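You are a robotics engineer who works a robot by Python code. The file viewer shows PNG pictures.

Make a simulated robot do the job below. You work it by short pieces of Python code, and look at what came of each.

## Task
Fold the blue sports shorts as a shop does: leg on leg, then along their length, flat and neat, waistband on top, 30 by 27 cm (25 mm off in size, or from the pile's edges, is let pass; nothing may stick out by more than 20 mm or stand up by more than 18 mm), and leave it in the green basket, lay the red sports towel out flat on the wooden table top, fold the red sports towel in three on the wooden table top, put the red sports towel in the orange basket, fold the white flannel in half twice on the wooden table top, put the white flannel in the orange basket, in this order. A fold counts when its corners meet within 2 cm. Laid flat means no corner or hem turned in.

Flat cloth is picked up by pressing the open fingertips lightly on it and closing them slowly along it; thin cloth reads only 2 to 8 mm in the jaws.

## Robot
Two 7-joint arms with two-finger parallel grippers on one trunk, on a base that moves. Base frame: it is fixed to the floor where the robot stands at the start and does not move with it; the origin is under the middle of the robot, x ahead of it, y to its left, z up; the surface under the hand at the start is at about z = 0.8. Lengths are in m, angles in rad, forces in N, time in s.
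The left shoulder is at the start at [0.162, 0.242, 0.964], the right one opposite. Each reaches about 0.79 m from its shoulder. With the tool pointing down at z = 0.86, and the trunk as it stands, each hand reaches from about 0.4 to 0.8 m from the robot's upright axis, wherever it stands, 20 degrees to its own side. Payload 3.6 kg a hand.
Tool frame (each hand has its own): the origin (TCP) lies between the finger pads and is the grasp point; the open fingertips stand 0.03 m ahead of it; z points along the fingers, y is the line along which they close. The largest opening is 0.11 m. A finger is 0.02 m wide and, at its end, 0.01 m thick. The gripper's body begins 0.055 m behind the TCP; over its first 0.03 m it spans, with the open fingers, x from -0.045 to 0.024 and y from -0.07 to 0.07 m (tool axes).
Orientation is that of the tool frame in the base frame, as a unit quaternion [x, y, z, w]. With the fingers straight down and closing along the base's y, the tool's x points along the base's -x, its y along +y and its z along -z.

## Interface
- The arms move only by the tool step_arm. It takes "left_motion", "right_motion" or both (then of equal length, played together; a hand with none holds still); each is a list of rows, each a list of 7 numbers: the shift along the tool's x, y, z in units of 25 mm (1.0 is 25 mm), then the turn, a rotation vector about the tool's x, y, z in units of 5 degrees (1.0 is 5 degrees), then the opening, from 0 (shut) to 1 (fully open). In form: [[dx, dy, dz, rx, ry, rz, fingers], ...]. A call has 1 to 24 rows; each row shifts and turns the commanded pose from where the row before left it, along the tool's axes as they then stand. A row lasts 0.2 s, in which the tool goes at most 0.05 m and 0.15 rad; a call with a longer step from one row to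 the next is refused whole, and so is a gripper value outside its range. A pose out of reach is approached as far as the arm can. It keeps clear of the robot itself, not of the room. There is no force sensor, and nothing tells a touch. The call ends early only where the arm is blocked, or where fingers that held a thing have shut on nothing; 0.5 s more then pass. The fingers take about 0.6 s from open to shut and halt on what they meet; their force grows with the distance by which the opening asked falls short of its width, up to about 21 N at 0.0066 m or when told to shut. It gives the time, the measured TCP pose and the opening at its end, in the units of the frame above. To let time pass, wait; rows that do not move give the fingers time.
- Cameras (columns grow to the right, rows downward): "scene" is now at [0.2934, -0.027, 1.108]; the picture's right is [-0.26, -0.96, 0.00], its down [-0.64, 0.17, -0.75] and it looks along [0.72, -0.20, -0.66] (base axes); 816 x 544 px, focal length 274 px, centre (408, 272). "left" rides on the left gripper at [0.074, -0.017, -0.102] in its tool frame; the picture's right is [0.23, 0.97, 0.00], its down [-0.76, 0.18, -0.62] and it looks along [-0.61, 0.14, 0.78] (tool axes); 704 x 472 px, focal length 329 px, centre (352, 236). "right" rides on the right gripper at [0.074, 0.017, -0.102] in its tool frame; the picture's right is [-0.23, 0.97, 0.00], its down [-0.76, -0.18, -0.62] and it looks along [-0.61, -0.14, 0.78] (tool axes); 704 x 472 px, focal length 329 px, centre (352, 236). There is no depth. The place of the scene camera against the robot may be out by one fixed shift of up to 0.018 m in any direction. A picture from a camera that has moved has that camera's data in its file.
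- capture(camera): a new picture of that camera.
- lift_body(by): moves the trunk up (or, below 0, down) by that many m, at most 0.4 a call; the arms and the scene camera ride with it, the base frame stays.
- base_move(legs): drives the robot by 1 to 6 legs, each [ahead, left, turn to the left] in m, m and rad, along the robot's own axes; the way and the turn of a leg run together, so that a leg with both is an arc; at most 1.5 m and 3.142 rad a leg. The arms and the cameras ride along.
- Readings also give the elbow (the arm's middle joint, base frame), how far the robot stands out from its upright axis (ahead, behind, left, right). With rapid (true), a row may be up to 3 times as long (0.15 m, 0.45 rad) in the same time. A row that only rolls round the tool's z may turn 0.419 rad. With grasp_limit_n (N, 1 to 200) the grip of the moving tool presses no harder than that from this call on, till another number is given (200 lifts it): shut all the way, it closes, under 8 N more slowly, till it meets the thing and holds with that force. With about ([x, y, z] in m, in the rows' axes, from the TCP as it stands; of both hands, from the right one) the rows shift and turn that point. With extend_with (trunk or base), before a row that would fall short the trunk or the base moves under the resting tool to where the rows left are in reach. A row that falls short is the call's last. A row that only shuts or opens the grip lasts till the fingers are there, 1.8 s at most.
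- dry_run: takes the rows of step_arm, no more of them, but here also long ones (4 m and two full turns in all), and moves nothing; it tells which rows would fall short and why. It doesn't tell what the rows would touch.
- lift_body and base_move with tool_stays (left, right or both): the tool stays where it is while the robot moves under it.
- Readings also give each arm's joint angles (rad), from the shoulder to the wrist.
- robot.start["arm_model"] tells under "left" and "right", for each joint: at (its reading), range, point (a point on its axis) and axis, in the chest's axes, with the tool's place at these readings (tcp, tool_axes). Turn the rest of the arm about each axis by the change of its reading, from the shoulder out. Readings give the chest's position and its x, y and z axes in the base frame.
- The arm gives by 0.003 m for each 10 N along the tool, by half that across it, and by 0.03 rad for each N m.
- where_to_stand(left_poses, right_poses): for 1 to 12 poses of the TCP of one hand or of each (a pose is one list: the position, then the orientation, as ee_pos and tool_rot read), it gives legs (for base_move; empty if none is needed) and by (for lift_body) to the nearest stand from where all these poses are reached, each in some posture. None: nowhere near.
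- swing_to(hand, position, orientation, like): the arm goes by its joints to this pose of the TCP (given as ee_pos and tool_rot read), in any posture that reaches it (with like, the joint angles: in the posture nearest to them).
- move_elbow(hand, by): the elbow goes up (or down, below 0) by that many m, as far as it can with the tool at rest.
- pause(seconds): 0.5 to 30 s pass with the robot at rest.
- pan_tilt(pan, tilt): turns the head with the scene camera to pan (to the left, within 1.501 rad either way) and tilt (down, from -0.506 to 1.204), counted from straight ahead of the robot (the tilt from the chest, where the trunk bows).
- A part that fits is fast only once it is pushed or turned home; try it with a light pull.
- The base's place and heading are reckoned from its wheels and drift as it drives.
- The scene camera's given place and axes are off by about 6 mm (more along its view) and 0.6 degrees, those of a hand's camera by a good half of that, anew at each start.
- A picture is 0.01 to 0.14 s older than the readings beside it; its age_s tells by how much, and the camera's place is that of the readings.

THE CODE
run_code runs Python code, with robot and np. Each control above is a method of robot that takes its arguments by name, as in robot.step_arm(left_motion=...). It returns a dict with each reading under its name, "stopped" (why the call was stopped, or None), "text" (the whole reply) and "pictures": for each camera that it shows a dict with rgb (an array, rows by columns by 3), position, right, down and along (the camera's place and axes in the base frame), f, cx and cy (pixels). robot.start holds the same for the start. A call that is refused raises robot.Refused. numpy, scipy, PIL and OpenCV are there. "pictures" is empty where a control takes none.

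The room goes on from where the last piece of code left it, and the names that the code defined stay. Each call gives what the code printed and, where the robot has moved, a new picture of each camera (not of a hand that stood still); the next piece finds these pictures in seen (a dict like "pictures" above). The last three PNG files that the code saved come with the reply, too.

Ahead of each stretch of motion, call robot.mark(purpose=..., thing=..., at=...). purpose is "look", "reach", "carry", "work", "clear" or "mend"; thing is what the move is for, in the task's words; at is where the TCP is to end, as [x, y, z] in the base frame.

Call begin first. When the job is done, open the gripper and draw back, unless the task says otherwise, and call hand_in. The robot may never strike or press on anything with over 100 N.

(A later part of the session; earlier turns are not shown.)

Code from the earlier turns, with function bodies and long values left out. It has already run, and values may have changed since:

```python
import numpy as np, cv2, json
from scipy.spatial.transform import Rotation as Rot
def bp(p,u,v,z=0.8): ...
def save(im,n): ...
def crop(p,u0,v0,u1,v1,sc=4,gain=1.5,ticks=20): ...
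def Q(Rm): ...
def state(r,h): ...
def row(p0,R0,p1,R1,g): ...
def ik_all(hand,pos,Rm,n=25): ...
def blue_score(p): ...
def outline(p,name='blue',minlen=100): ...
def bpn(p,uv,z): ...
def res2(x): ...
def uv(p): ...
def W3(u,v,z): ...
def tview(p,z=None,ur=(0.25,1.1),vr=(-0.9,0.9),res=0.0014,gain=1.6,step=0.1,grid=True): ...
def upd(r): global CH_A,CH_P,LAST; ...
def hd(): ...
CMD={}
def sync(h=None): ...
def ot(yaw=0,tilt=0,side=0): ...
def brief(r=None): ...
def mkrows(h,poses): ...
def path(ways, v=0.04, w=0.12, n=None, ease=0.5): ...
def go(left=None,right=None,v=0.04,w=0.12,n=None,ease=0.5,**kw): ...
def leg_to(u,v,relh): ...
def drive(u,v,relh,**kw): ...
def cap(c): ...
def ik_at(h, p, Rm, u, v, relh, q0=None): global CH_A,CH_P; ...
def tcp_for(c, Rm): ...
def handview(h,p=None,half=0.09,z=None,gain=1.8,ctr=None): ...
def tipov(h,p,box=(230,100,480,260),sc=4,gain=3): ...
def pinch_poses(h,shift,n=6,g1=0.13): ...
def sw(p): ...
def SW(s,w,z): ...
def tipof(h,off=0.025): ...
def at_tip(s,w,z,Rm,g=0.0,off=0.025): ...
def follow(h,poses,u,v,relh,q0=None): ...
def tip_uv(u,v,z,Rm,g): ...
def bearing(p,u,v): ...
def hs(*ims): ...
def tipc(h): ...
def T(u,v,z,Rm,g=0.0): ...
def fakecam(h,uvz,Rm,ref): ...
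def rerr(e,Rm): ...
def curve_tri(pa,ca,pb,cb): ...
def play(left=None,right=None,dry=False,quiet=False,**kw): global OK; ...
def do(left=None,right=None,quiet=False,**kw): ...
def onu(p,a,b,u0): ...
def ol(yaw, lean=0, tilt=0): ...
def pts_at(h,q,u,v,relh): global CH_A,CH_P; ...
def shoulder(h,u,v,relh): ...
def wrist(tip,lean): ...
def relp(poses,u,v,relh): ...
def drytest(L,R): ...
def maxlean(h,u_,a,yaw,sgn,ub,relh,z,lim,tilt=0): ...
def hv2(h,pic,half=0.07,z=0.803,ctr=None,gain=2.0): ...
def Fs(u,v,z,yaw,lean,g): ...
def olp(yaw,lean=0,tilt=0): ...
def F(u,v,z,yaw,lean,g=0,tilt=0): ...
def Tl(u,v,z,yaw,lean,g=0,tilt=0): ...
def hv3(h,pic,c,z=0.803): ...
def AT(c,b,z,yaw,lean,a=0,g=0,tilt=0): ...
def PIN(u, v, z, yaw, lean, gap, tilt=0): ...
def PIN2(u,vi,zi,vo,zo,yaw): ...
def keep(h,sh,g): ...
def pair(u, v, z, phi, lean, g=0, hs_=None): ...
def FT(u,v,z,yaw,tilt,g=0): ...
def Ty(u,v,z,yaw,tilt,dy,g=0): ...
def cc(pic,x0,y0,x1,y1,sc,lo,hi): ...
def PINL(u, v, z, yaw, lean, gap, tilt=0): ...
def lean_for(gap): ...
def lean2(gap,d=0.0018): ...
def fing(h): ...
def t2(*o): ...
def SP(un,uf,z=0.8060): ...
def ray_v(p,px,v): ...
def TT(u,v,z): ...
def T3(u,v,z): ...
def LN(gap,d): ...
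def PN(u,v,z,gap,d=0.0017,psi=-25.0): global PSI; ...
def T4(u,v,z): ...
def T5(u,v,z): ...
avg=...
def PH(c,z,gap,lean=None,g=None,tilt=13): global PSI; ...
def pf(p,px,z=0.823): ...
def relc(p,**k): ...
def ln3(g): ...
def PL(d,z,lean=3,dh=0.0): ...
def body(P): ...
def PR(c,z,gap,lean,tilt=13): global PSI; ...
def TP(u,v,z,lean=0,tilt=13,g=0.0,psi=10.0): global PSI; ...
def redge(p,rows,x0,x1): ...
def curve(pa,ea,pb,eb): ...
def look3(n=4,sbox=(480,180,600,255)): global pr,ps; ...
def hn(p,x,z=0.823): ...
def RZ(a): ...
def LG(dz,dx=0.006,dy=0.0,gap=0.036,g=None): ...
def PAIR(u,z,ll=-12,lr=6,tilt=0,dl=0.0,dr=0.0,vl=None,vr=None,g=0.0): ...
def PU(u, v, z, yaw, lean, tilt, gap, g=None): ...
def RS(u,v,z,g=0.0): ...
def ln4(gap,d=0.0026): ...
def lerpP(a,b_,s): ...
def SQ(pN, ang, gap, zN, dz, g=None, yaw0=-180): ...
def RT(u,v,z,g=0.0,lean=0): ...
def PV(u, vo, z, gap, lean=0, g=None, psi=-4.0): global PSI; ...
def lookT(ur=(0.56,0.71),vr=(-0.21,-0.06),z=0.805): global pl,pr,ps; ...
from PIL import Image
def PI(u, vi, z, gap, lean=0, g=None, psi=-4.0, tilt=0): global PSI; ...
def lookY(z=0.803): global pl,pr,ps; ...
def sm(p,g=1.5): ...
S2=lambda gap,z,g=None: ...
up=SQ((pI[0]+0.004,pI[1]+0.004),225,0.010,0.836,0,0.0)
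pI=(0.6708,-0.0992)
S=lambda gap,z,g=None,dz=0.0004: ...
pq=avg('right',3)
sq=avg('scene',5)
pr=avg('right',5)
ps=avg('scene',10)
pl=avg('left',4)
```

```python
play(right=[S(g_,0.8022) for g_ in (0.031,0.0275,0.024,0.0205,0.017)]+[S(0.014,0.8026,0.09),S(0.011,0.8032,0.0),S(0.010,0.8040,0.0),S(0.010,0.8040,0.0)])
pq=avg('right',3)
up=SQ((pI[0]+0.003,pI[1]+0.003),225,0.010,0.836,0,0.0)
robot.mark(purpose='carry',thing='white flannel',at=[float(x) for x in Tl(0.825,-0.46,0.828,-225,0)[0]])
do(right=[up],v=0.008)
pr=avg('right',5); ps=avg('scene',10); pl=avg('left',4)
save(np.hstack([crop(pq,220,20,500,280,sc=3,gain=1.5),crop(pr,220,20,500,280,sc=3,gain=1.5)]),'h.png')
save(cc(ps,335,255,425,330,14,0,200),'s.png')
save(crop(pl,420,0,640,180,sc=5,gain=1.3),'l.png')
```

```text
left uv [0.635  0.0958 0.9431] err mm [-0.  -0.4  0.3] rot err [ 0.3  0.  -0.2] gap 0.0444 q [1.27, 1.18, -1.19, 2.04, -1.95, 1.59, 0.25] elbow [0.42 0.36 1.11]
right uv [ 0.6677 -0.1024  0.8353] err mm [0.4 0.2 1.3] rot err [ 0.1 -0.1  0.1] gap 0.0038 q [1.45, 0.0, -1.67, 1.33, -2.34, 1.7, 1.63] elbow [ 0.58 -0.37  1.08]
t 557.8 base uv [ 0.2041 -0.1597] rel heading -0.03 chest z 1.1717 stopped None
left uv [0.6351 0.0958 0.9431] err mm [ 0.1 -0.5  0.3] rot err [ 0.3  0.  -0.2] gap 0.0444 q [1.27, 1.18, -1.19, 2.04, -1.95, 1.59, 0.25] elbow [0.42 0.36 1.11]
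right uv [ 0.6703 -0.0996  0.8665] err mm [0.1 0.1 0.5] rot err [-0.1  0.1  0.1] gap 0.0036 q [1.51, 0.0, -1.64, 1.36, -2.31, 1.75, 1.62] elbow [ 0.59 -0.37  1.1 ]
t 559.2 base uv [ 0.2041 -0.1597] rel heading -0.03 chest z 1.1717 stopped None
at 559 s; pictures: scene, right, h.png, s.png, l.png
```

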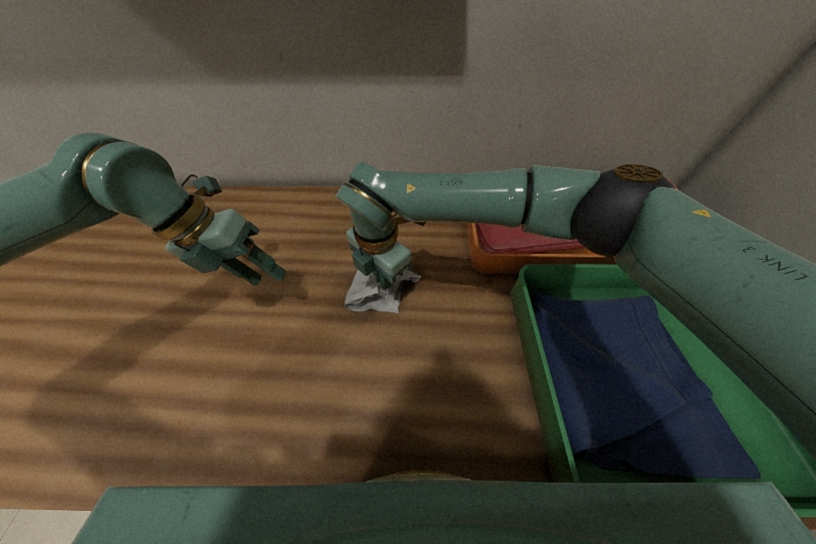

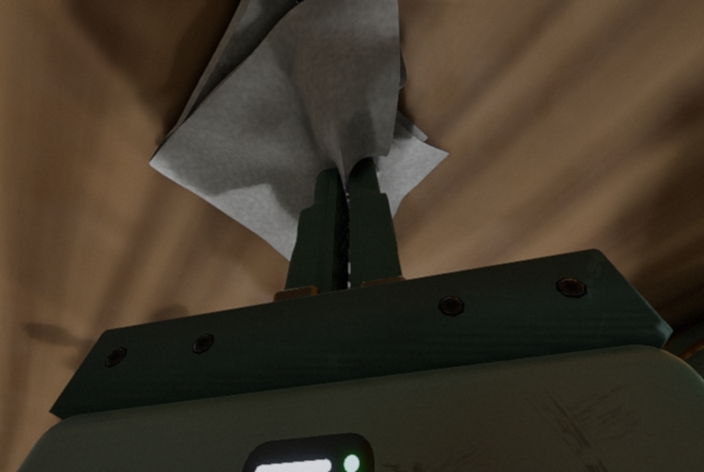

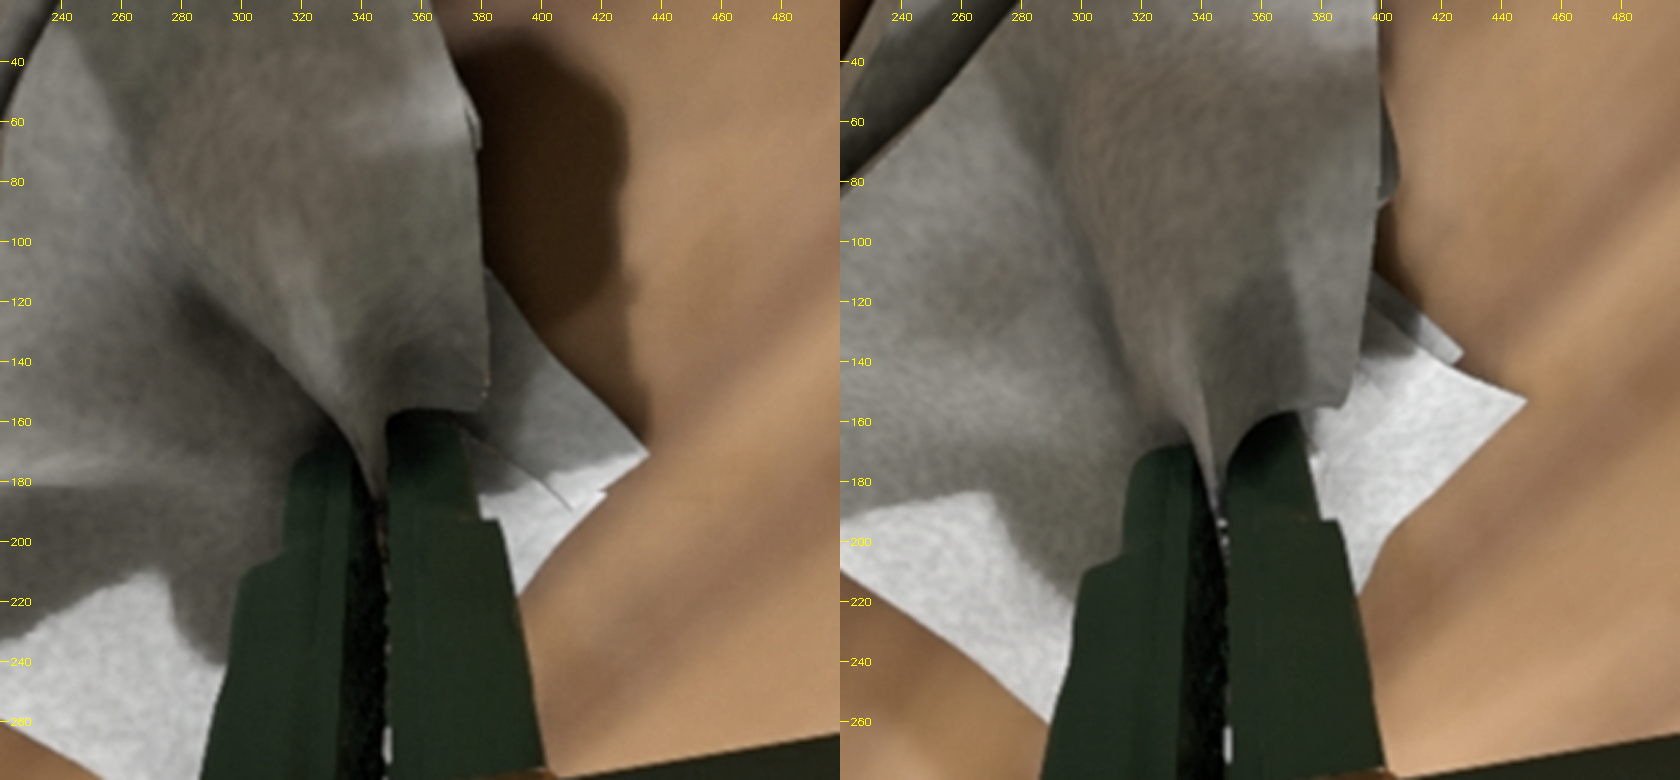

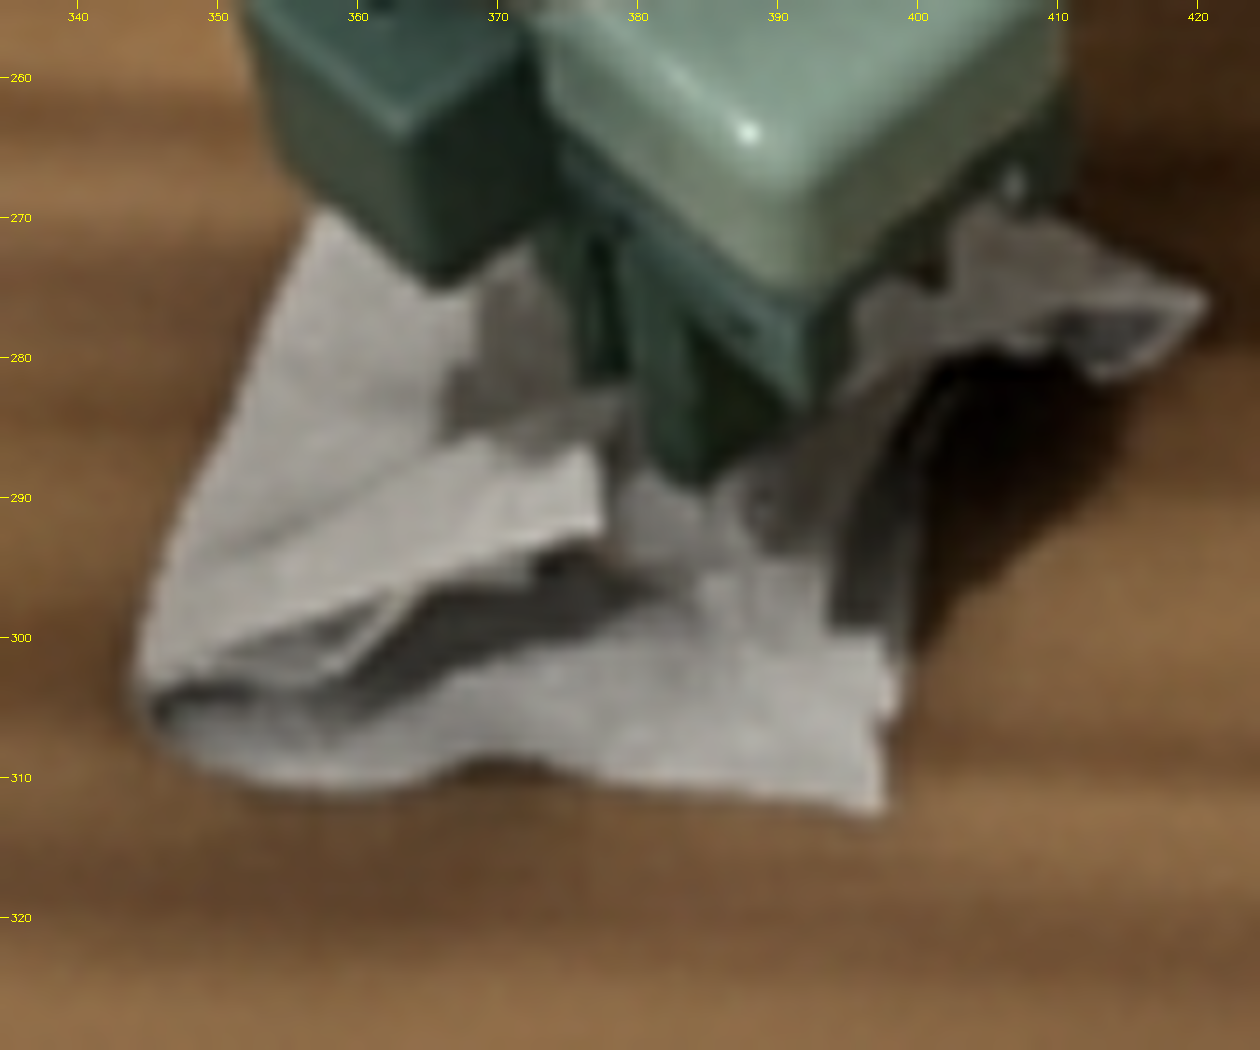

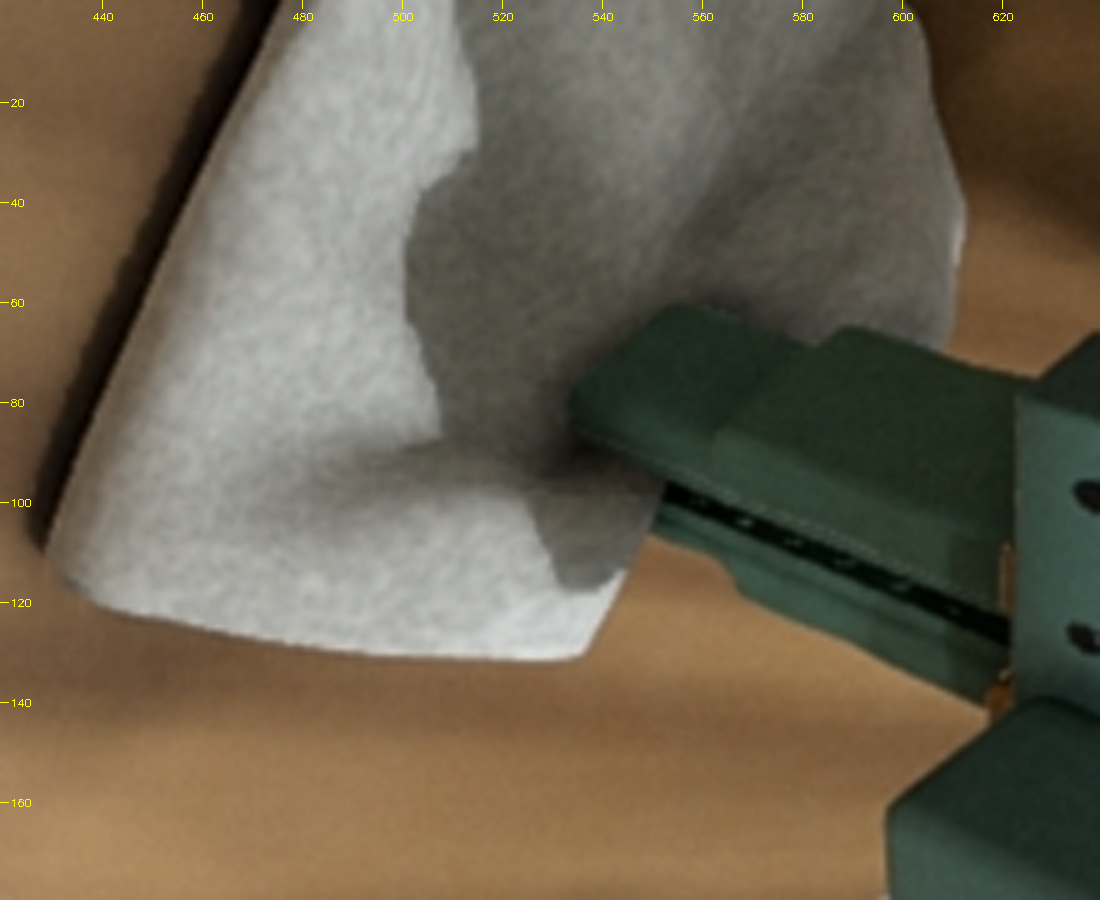

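```python
pr_d,ps_d,pl_d=pr,ps,pl
for n,x,y in (('second',397.6,312.6),('bottom',398.6,306)): print(n,uv(bp(ps,x,y,0.802)).round(4))
for n,x,y in (('second',448,153),('bottom',427.5,137)): print(n,'r',uv(bp(pr,x,y,0.802)).round(4))
print('before: second',uv(bp(sq,408.3,319.7,0.802)).round(4),'third',uv(bp(sq,414.5,319,0.802)).round(4),'crease near',uv(bp(sq,347.5,313.5,0.813)).round(4),'far',uv(bp(sq,358.5,263.5,0.812)).round(4))
print('crease near now',t2((ps,344,305),(pl,429,110)),'far',uv(bp(pr,150,162,0.812)).round(4))
save(tview(pr,0.803,(0.60,0.78),(-0.20,-0.0),res=0.0002,step=0.01,gain=1.6),'t.png')
Image.fromarray(np.clip(pr['rgb']*1.5,0,255).astype('uint8')).resize((1408,944),Image.LANCZOS).save('r.png')
```

```text
second [ 0.6225 -0.1249  0.802 ]
bottom [ 0.6375 -0.1267  0.802 ]
second r [ 0.629  -0.1255  0.802 ]
bottom r [ 0.6437 -0.1265  0.802 ]
before: second [ 0.6064 -0.1465  0.802 ] third [ 0.6077 -0.1589  0.802 ] crease near [ 0.6161 -0.0262  0.813 ] far [ 0.7409 -0.0356  0.812 ]
crease near now (array([ 0.6364, -0.0181,  0.8142]), [array([ 0.6, -0.7]), array([-2.1,  1.6])]) far [ 0.7573 -0.0445  0.812 ]
at 559 s; pictures: t.png, r.png
```

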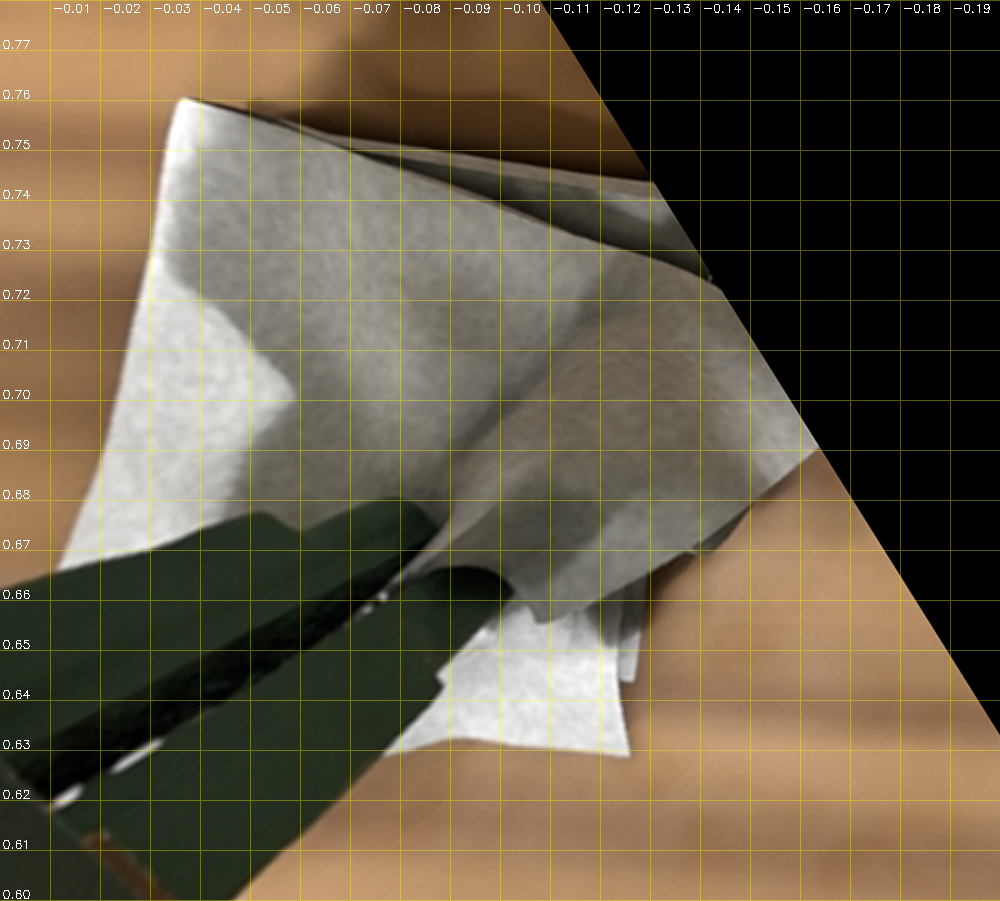

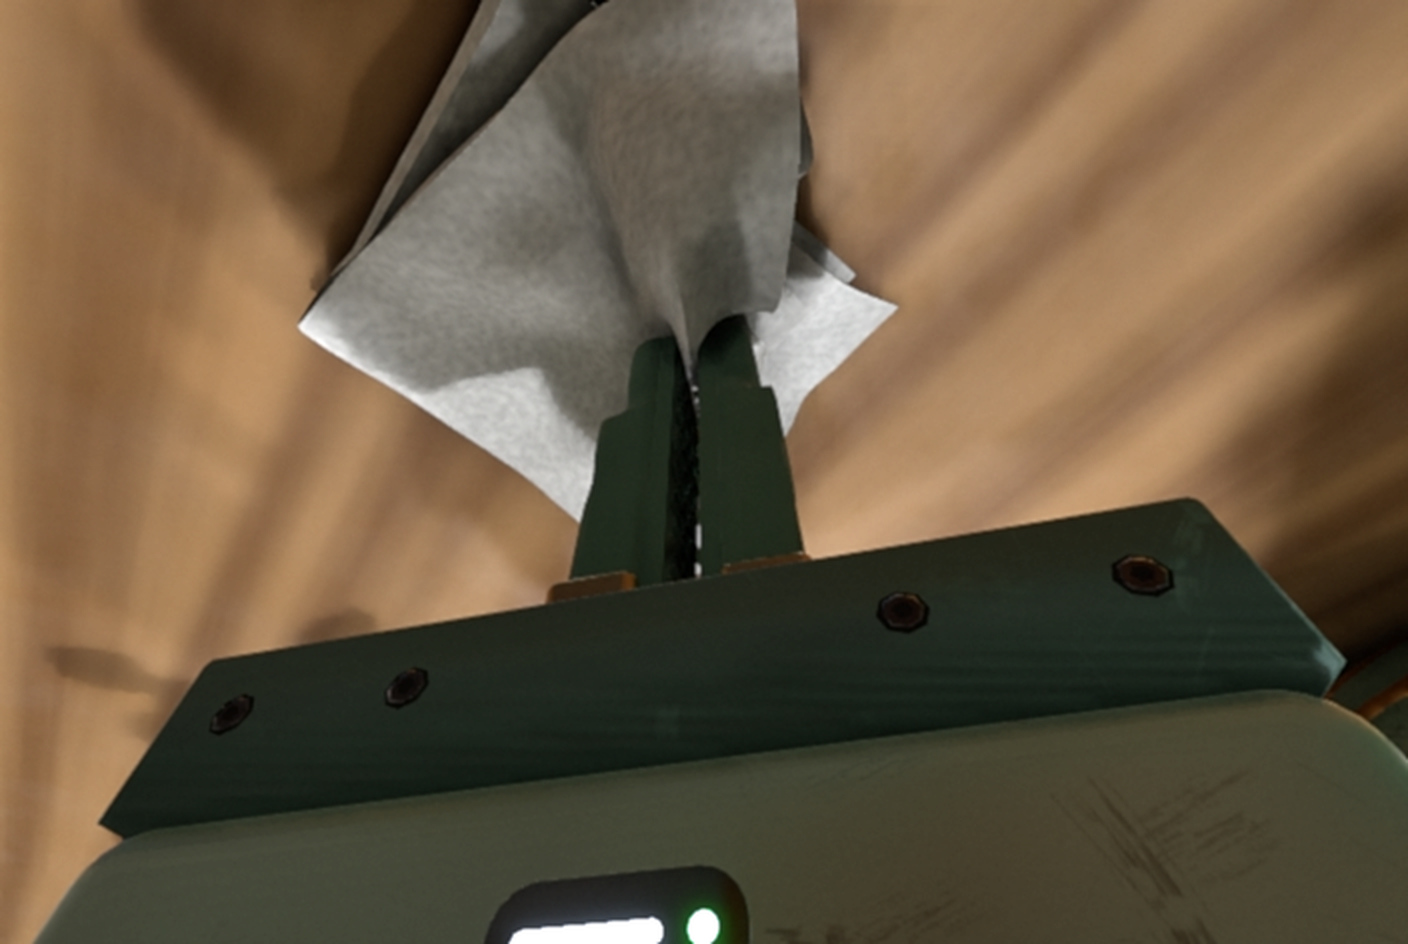

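```python
def SL(pN,ang,gap,zN,lean=0.0,g=None,yaw0=-180):
    # like SQ, with lean in degrees (+: the other finger stands higher, fingertips point toward ang)
    d=W3(np.cos(np.radians(ang)),np.sin(np.radians(ang)),0)
    psi=(ang+180)%180-90
    Rt=Rot.from_rotvec(np.cross(d,[0,0,1.0])*np.radians(lean)).as_matrix(); Rm=Rt@RZ(psi)@ot(yaw0,0,0)
    c=W3(pN[0],pN[1],zN)+(Rt@d)*gap/2
    return (c-0.03*Rm[:,2],Rm,gap/0.11 if g is None else g)
print(np.round(uv(SL((0.6716,-0.0983),225,0.0036,0.836)[0]),4),np.round(uv(CMD['right'][0]),4))
w1=SL((0.671,-0.099),221,0.0036,0.838,20,0.0); w2=SL((0.670,-0.100),218,0.0036,0.815,22,0.0)
robot.mark(purpose='mend',thing='white flannel',at=[float(x) for x in w2[0]])
do(right=[w1,w2],v=0.008,w=0.09)
def lookD():
    global pr,ps,pl
    pr=avg('right',5); ps=avg('scene',10); pl=avg('left',4)
    save(crop(pr,130,0,520,300,sc=3.5,gain=1.5),'h.png')
    save(tview(pr,0.804,(0.58,0.78),(-0.20,-0.0),res=0.0002,step=0.01,gain=1.5),'t.png')
    save(np.hstack([cc(ps,335,250,430,330,9,0,200),crop(pl,420,0,640,180,sc=4,gain=1.3)]),'s.png')
lookD()
```

```text
[ 0.6703 -0.0996  0.866 ] [ 0.6703 -0.0997  0.866 ]
left uv [0.6352 0.0959 0.943 ] err mm [ 0.2 -0.3  0.2] rot err [ 0.3  0.  -0.2] gap 0.0444 q [1.27, 1.18, -1.19, 2.04, -1.95, 1.59, 0.25] elbow [0.42 0.36 1.11]
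right uv [ 0.6783 -0.0941  0.844 ] err mm [ 0.7 -0.   0.5] rot err [-0.1 -0.5 -0.2] gap 0.0036 q [1.5, -0.35, -1.82, 0.63, -2.13, 2.04, 1.22] elbow [ 0.56 -0.27  1.1 ]
t 561.2 base uv [ 0.2041 -0.1597] rel heading -0.03 chest z 1.1716 stopped None
at 561 s; pictures: scene, right, h.png, t.png, s.png
```

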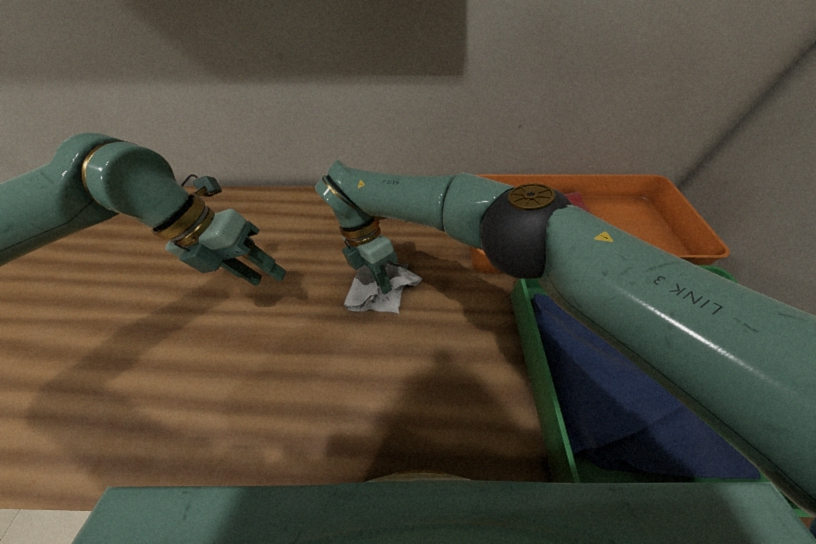

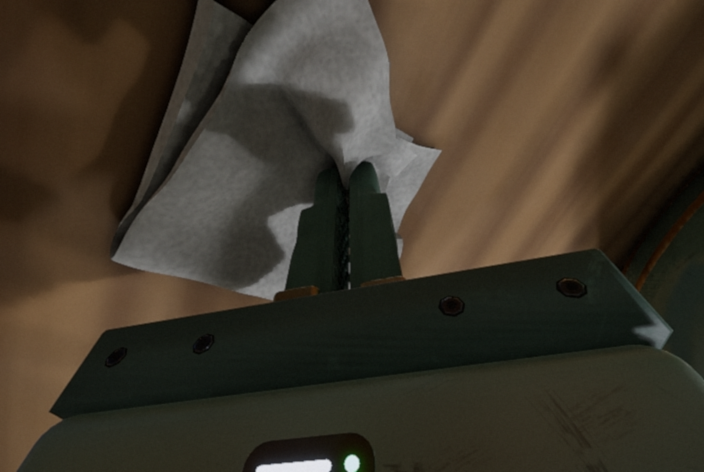

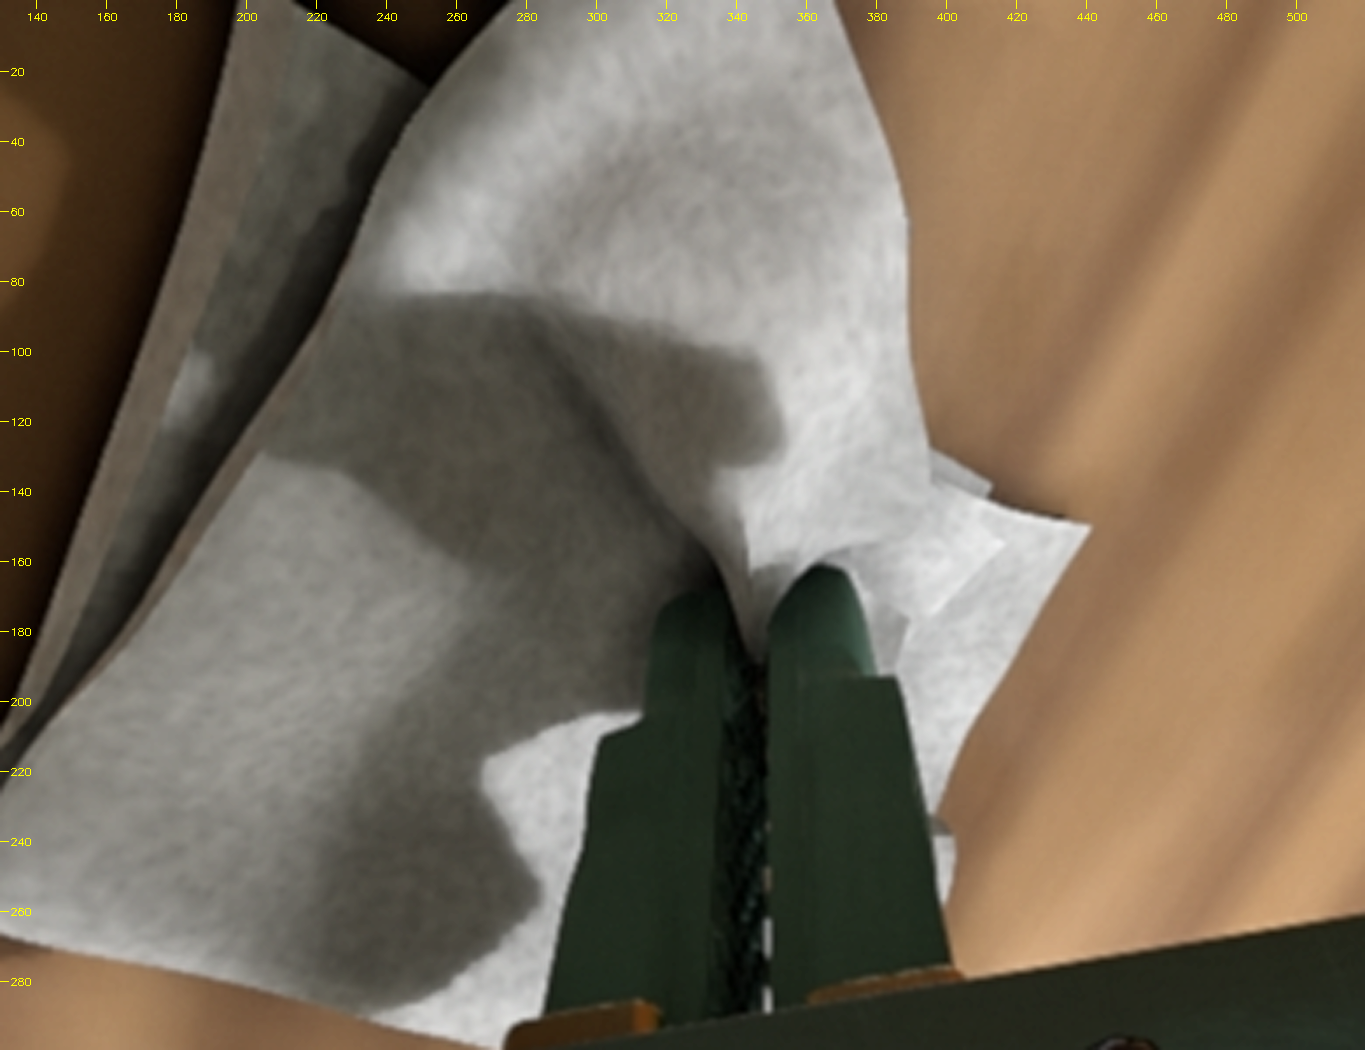

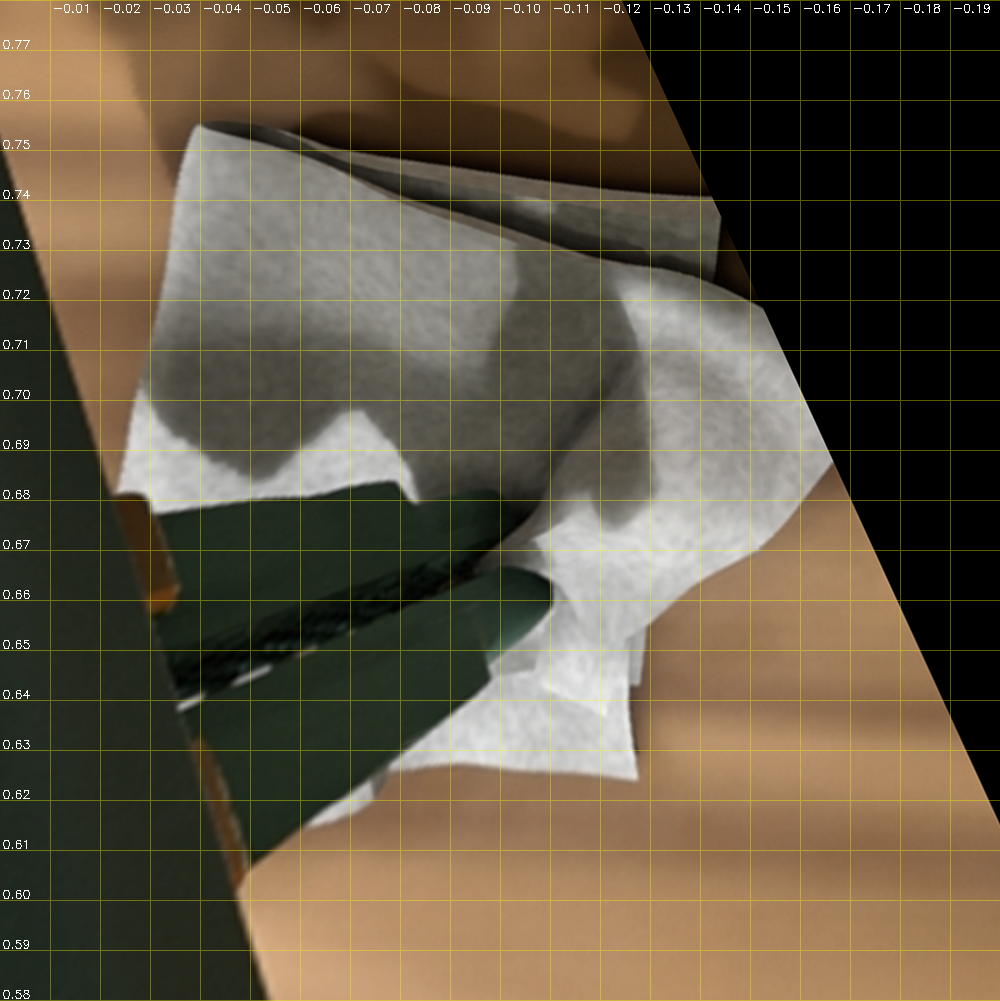

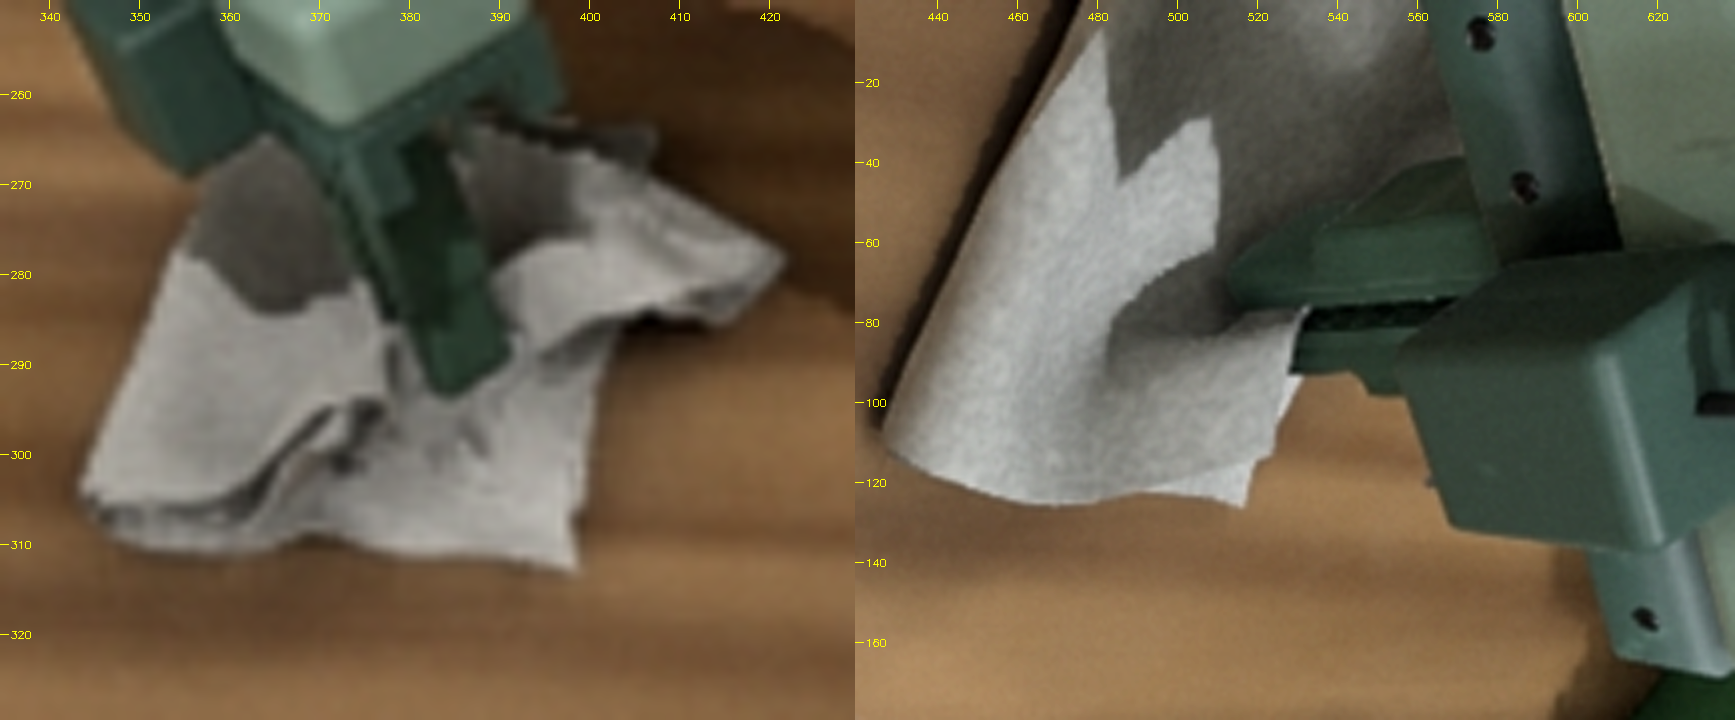

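```python
pI=(0.6600,-0.1085); an=219
w1=SL((0.664,-0.105),218,0.0036,0.815,20,0.0); w2=SL(pI,an,0.0036,0.8115,10,0.0); w3=SL(pI,an,0.0036,0.8062,2,0.0)
robot.mark(purpose='mend',thing='white flannel',at=[float(x) for x in SL(pI,an,0.036,0.8045)[0]])
do(right=[w1,w2,w3],v=0.006,w=0.09)
play(right=[SL(pI,an,g_,0.8050,1.5 if g_<0.012 else 0.5) for g_ in (0.008,0.012,0.016,0.020,0.024,0.028,0.032,0.032)])
lookD()
```

```text
left uv [0.635  0.0961 0.943 ] err mm [-0.  -0.2  0.2] rot err [ 0.3 -0.1 -0. ] gap 0.0444 q [1.27, 1.18, -1.19, 2.04, -1.95, 1.59, 0.25] elbow [0.42 0.36 1.11]
right uv [ 0.6602 -0.1084  0.8371] err mm [0.8 0.6 0.9] rot err [-0.1  0.  -0.1] gap 0.0036 q [1.46, 0.01, -1.68, 1.36, -2.32, 1.72, 1.74] elbow [ 0.58 -0.38  1.08]
t 562.9 base uv [ 0.2041 -0.1597] rel heading -0.03 chest z 1.1716 stopped None
left uv [0.6351 0.0959 0.943 ] err mm [ 0.1 -0.4  0.2] rot err [ 0.3  0.  -0.2] gap 0.0444 q [1.27, 1.18, -1.19, 2.04, -1.95, 1.59, 0.25] elbow [0.42 0.36 1.11]
right uv [ 0.6484 -0.1182  0.8358] err mm [0.6 0.2 0.7] rot err [ 0.1 -0.2 -0.1] gap 0.032 q [1.45, 0.07, -1.68, 1.47, -2.36, 1.7, 1.81] elbow [ 0.58 -0.4   1.08]
t 564.8 base uv [ 0.2041 -0.1597] rel heading -0.03 chest z 1.1716 stopped None
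at 565 s; pictures: scene, right, h.png, t.png, s.png
```

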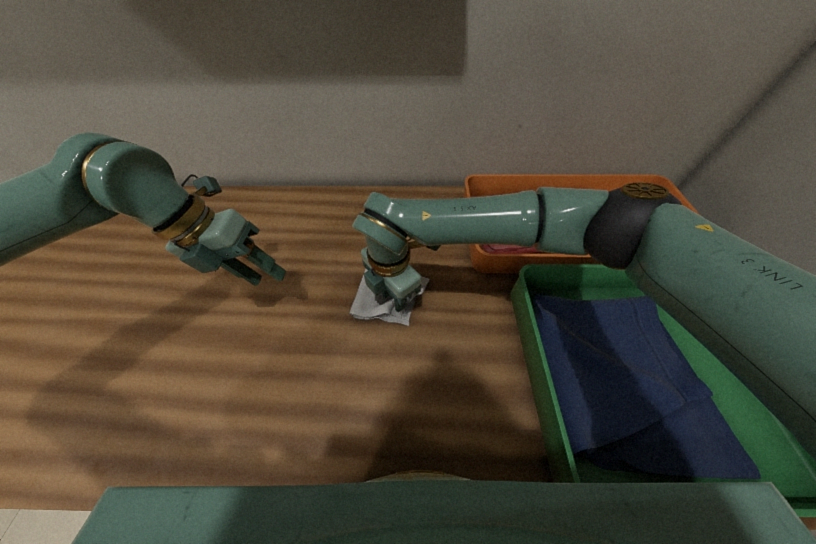

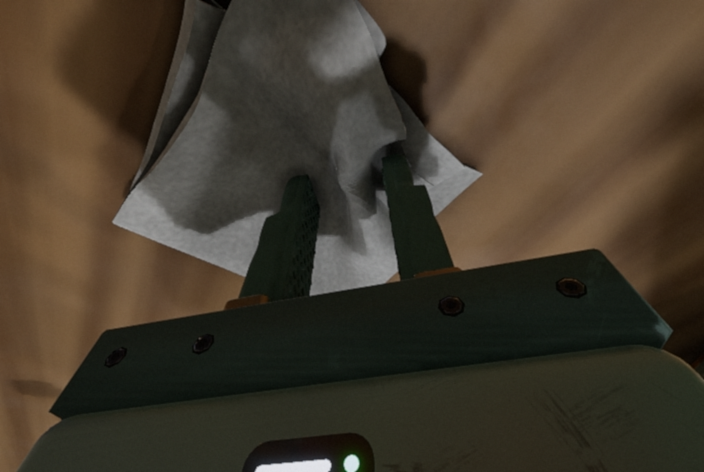

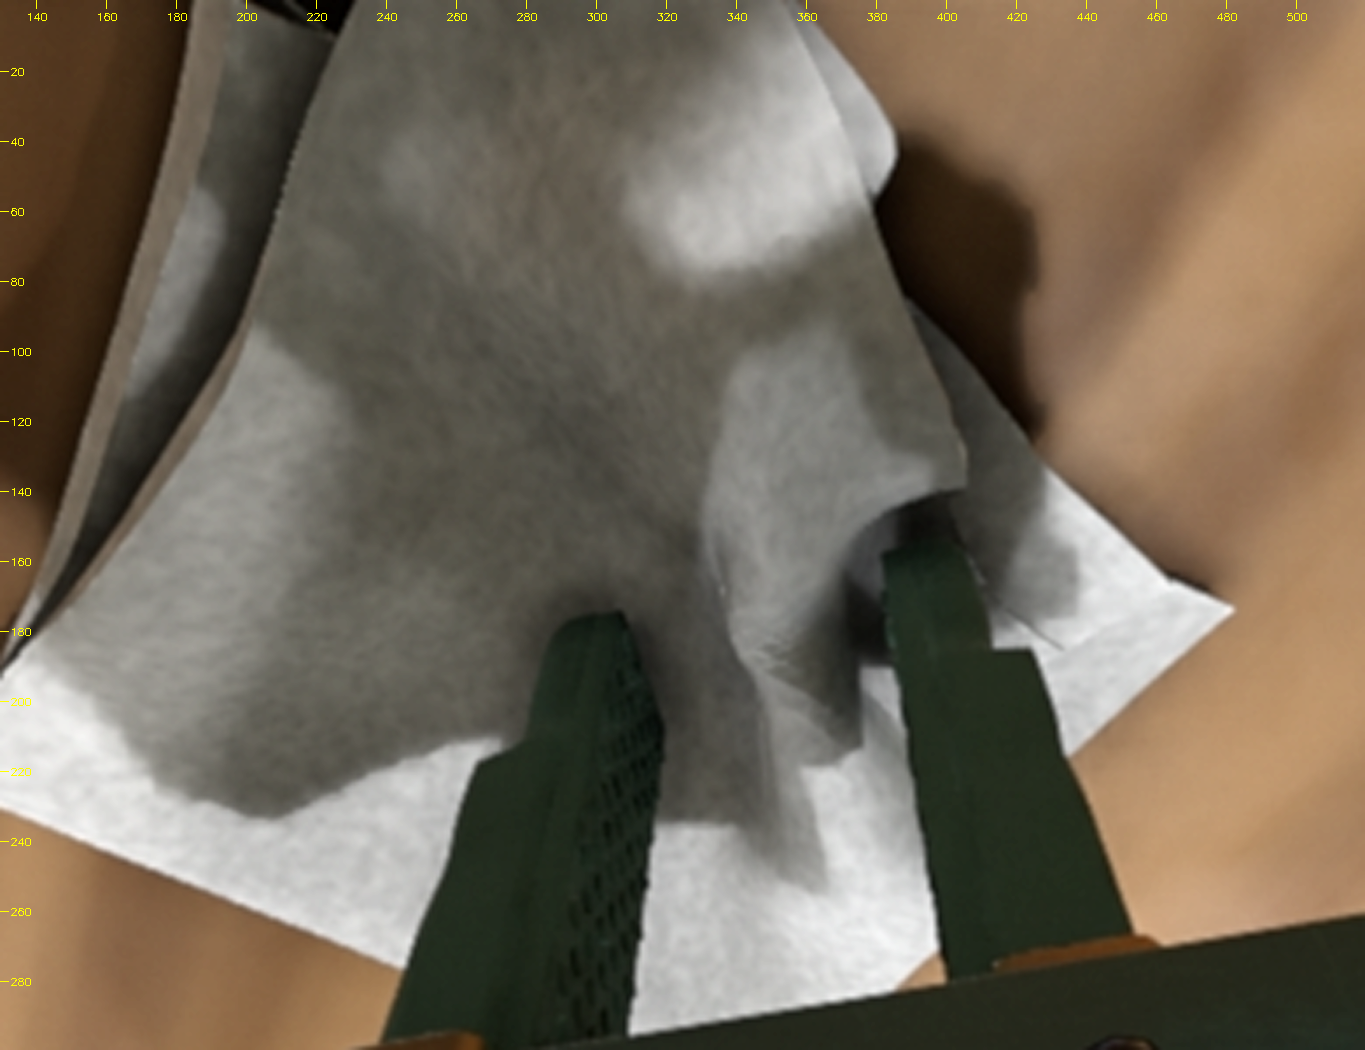

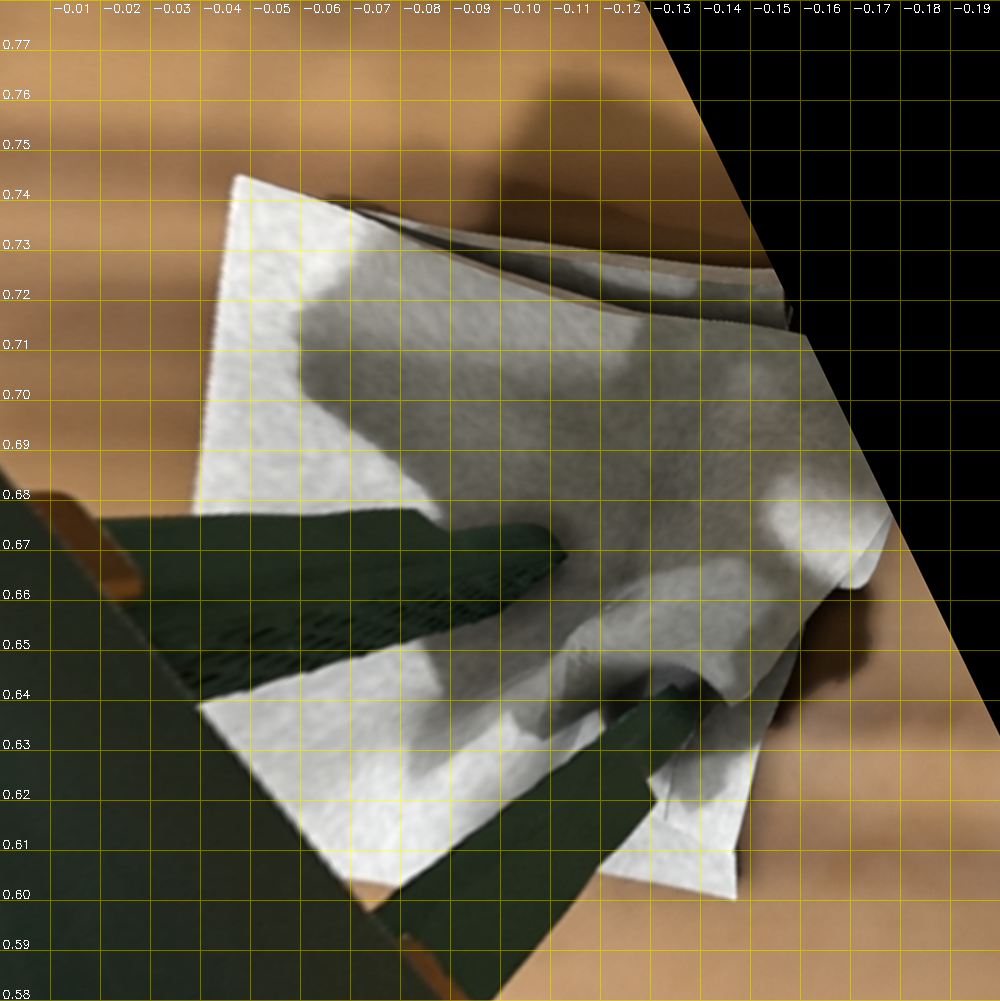

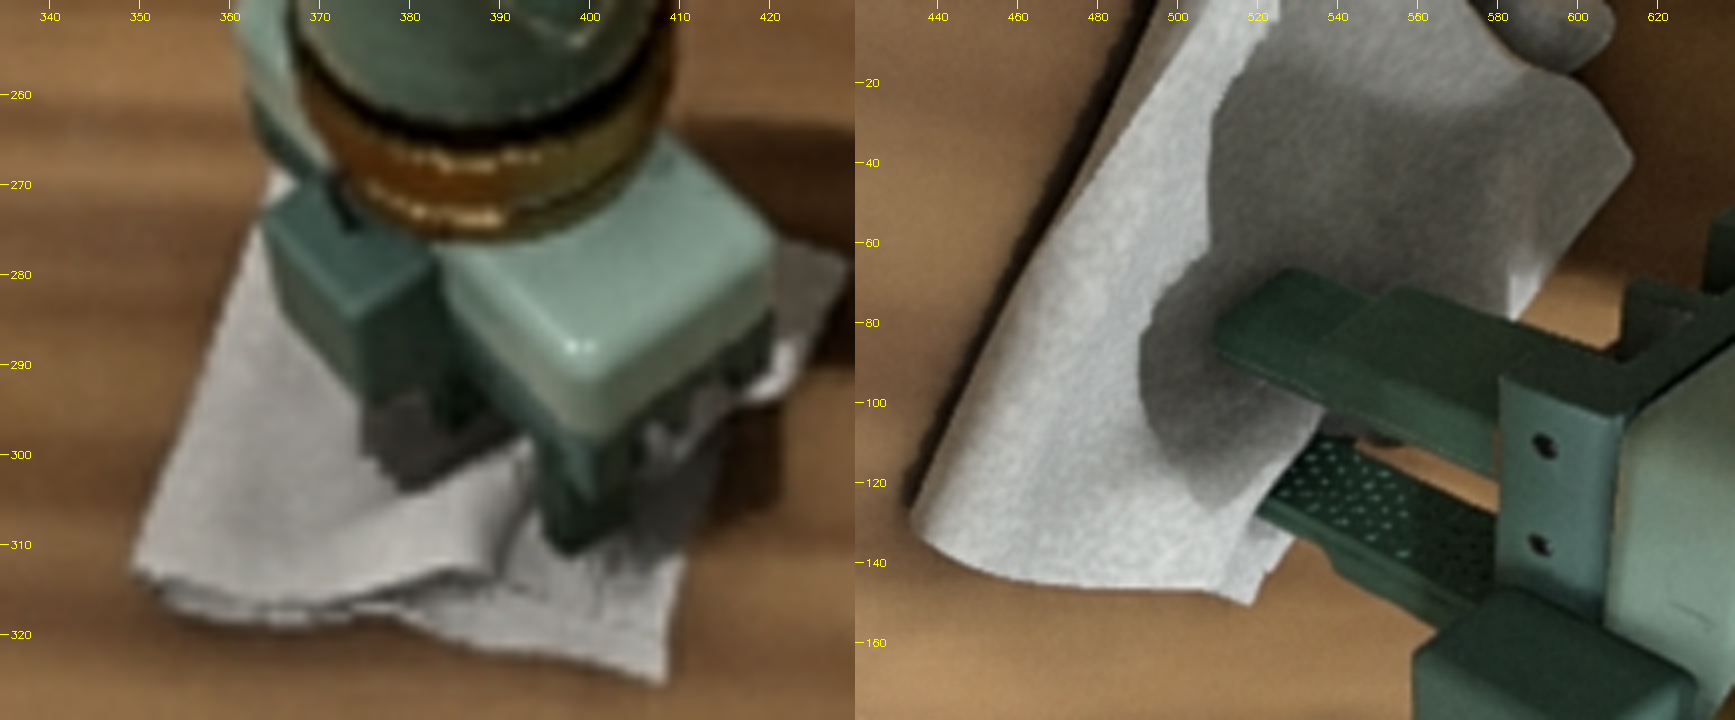

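```python
def SD(g_,z,dz,an_=an): return SL(pI,an_,g_,z,np.degrees(np.arcsin(dz/(g_+0.006))))
play(right=[SD(0.032,0.8028,0.0006)]+[SD(g_,0.8026,0.0007,a_) for g_,a_ in ((0.036,220),(0.040,221),(0.044,222),(0.048,223),(0.052,224),(0.052,224))])
lookD()
```

```text
left uv [0.635  0.0958 0.943 ] err mm [-0.  -0.4  0.2] rot err [ 0.3  0.  -0.2] gap 0.0444 q [1.27, 1.18, -1.19, 2.04, -1.95, 1.59, 0.25] elbow [0.42 0.36 1.11]
right uv [ 0.6425 -0.1252  0.8347] err mm [0.9 1.1 1.8] rot err [ 0.1  0.1 -0. ] gap 0.052 q [1.46, 0.09, -1.7, 1.51, -2.34, 1.7, 1.74] elbow [ 0.58 -0.4   1.08]
t 566.4 base uv [ 0.2041 -0.1597] rel heading -0.03 chest z 1.1716 stopped None
at 566 s; pictures: scene, right, h.png, t.png, s.png
```

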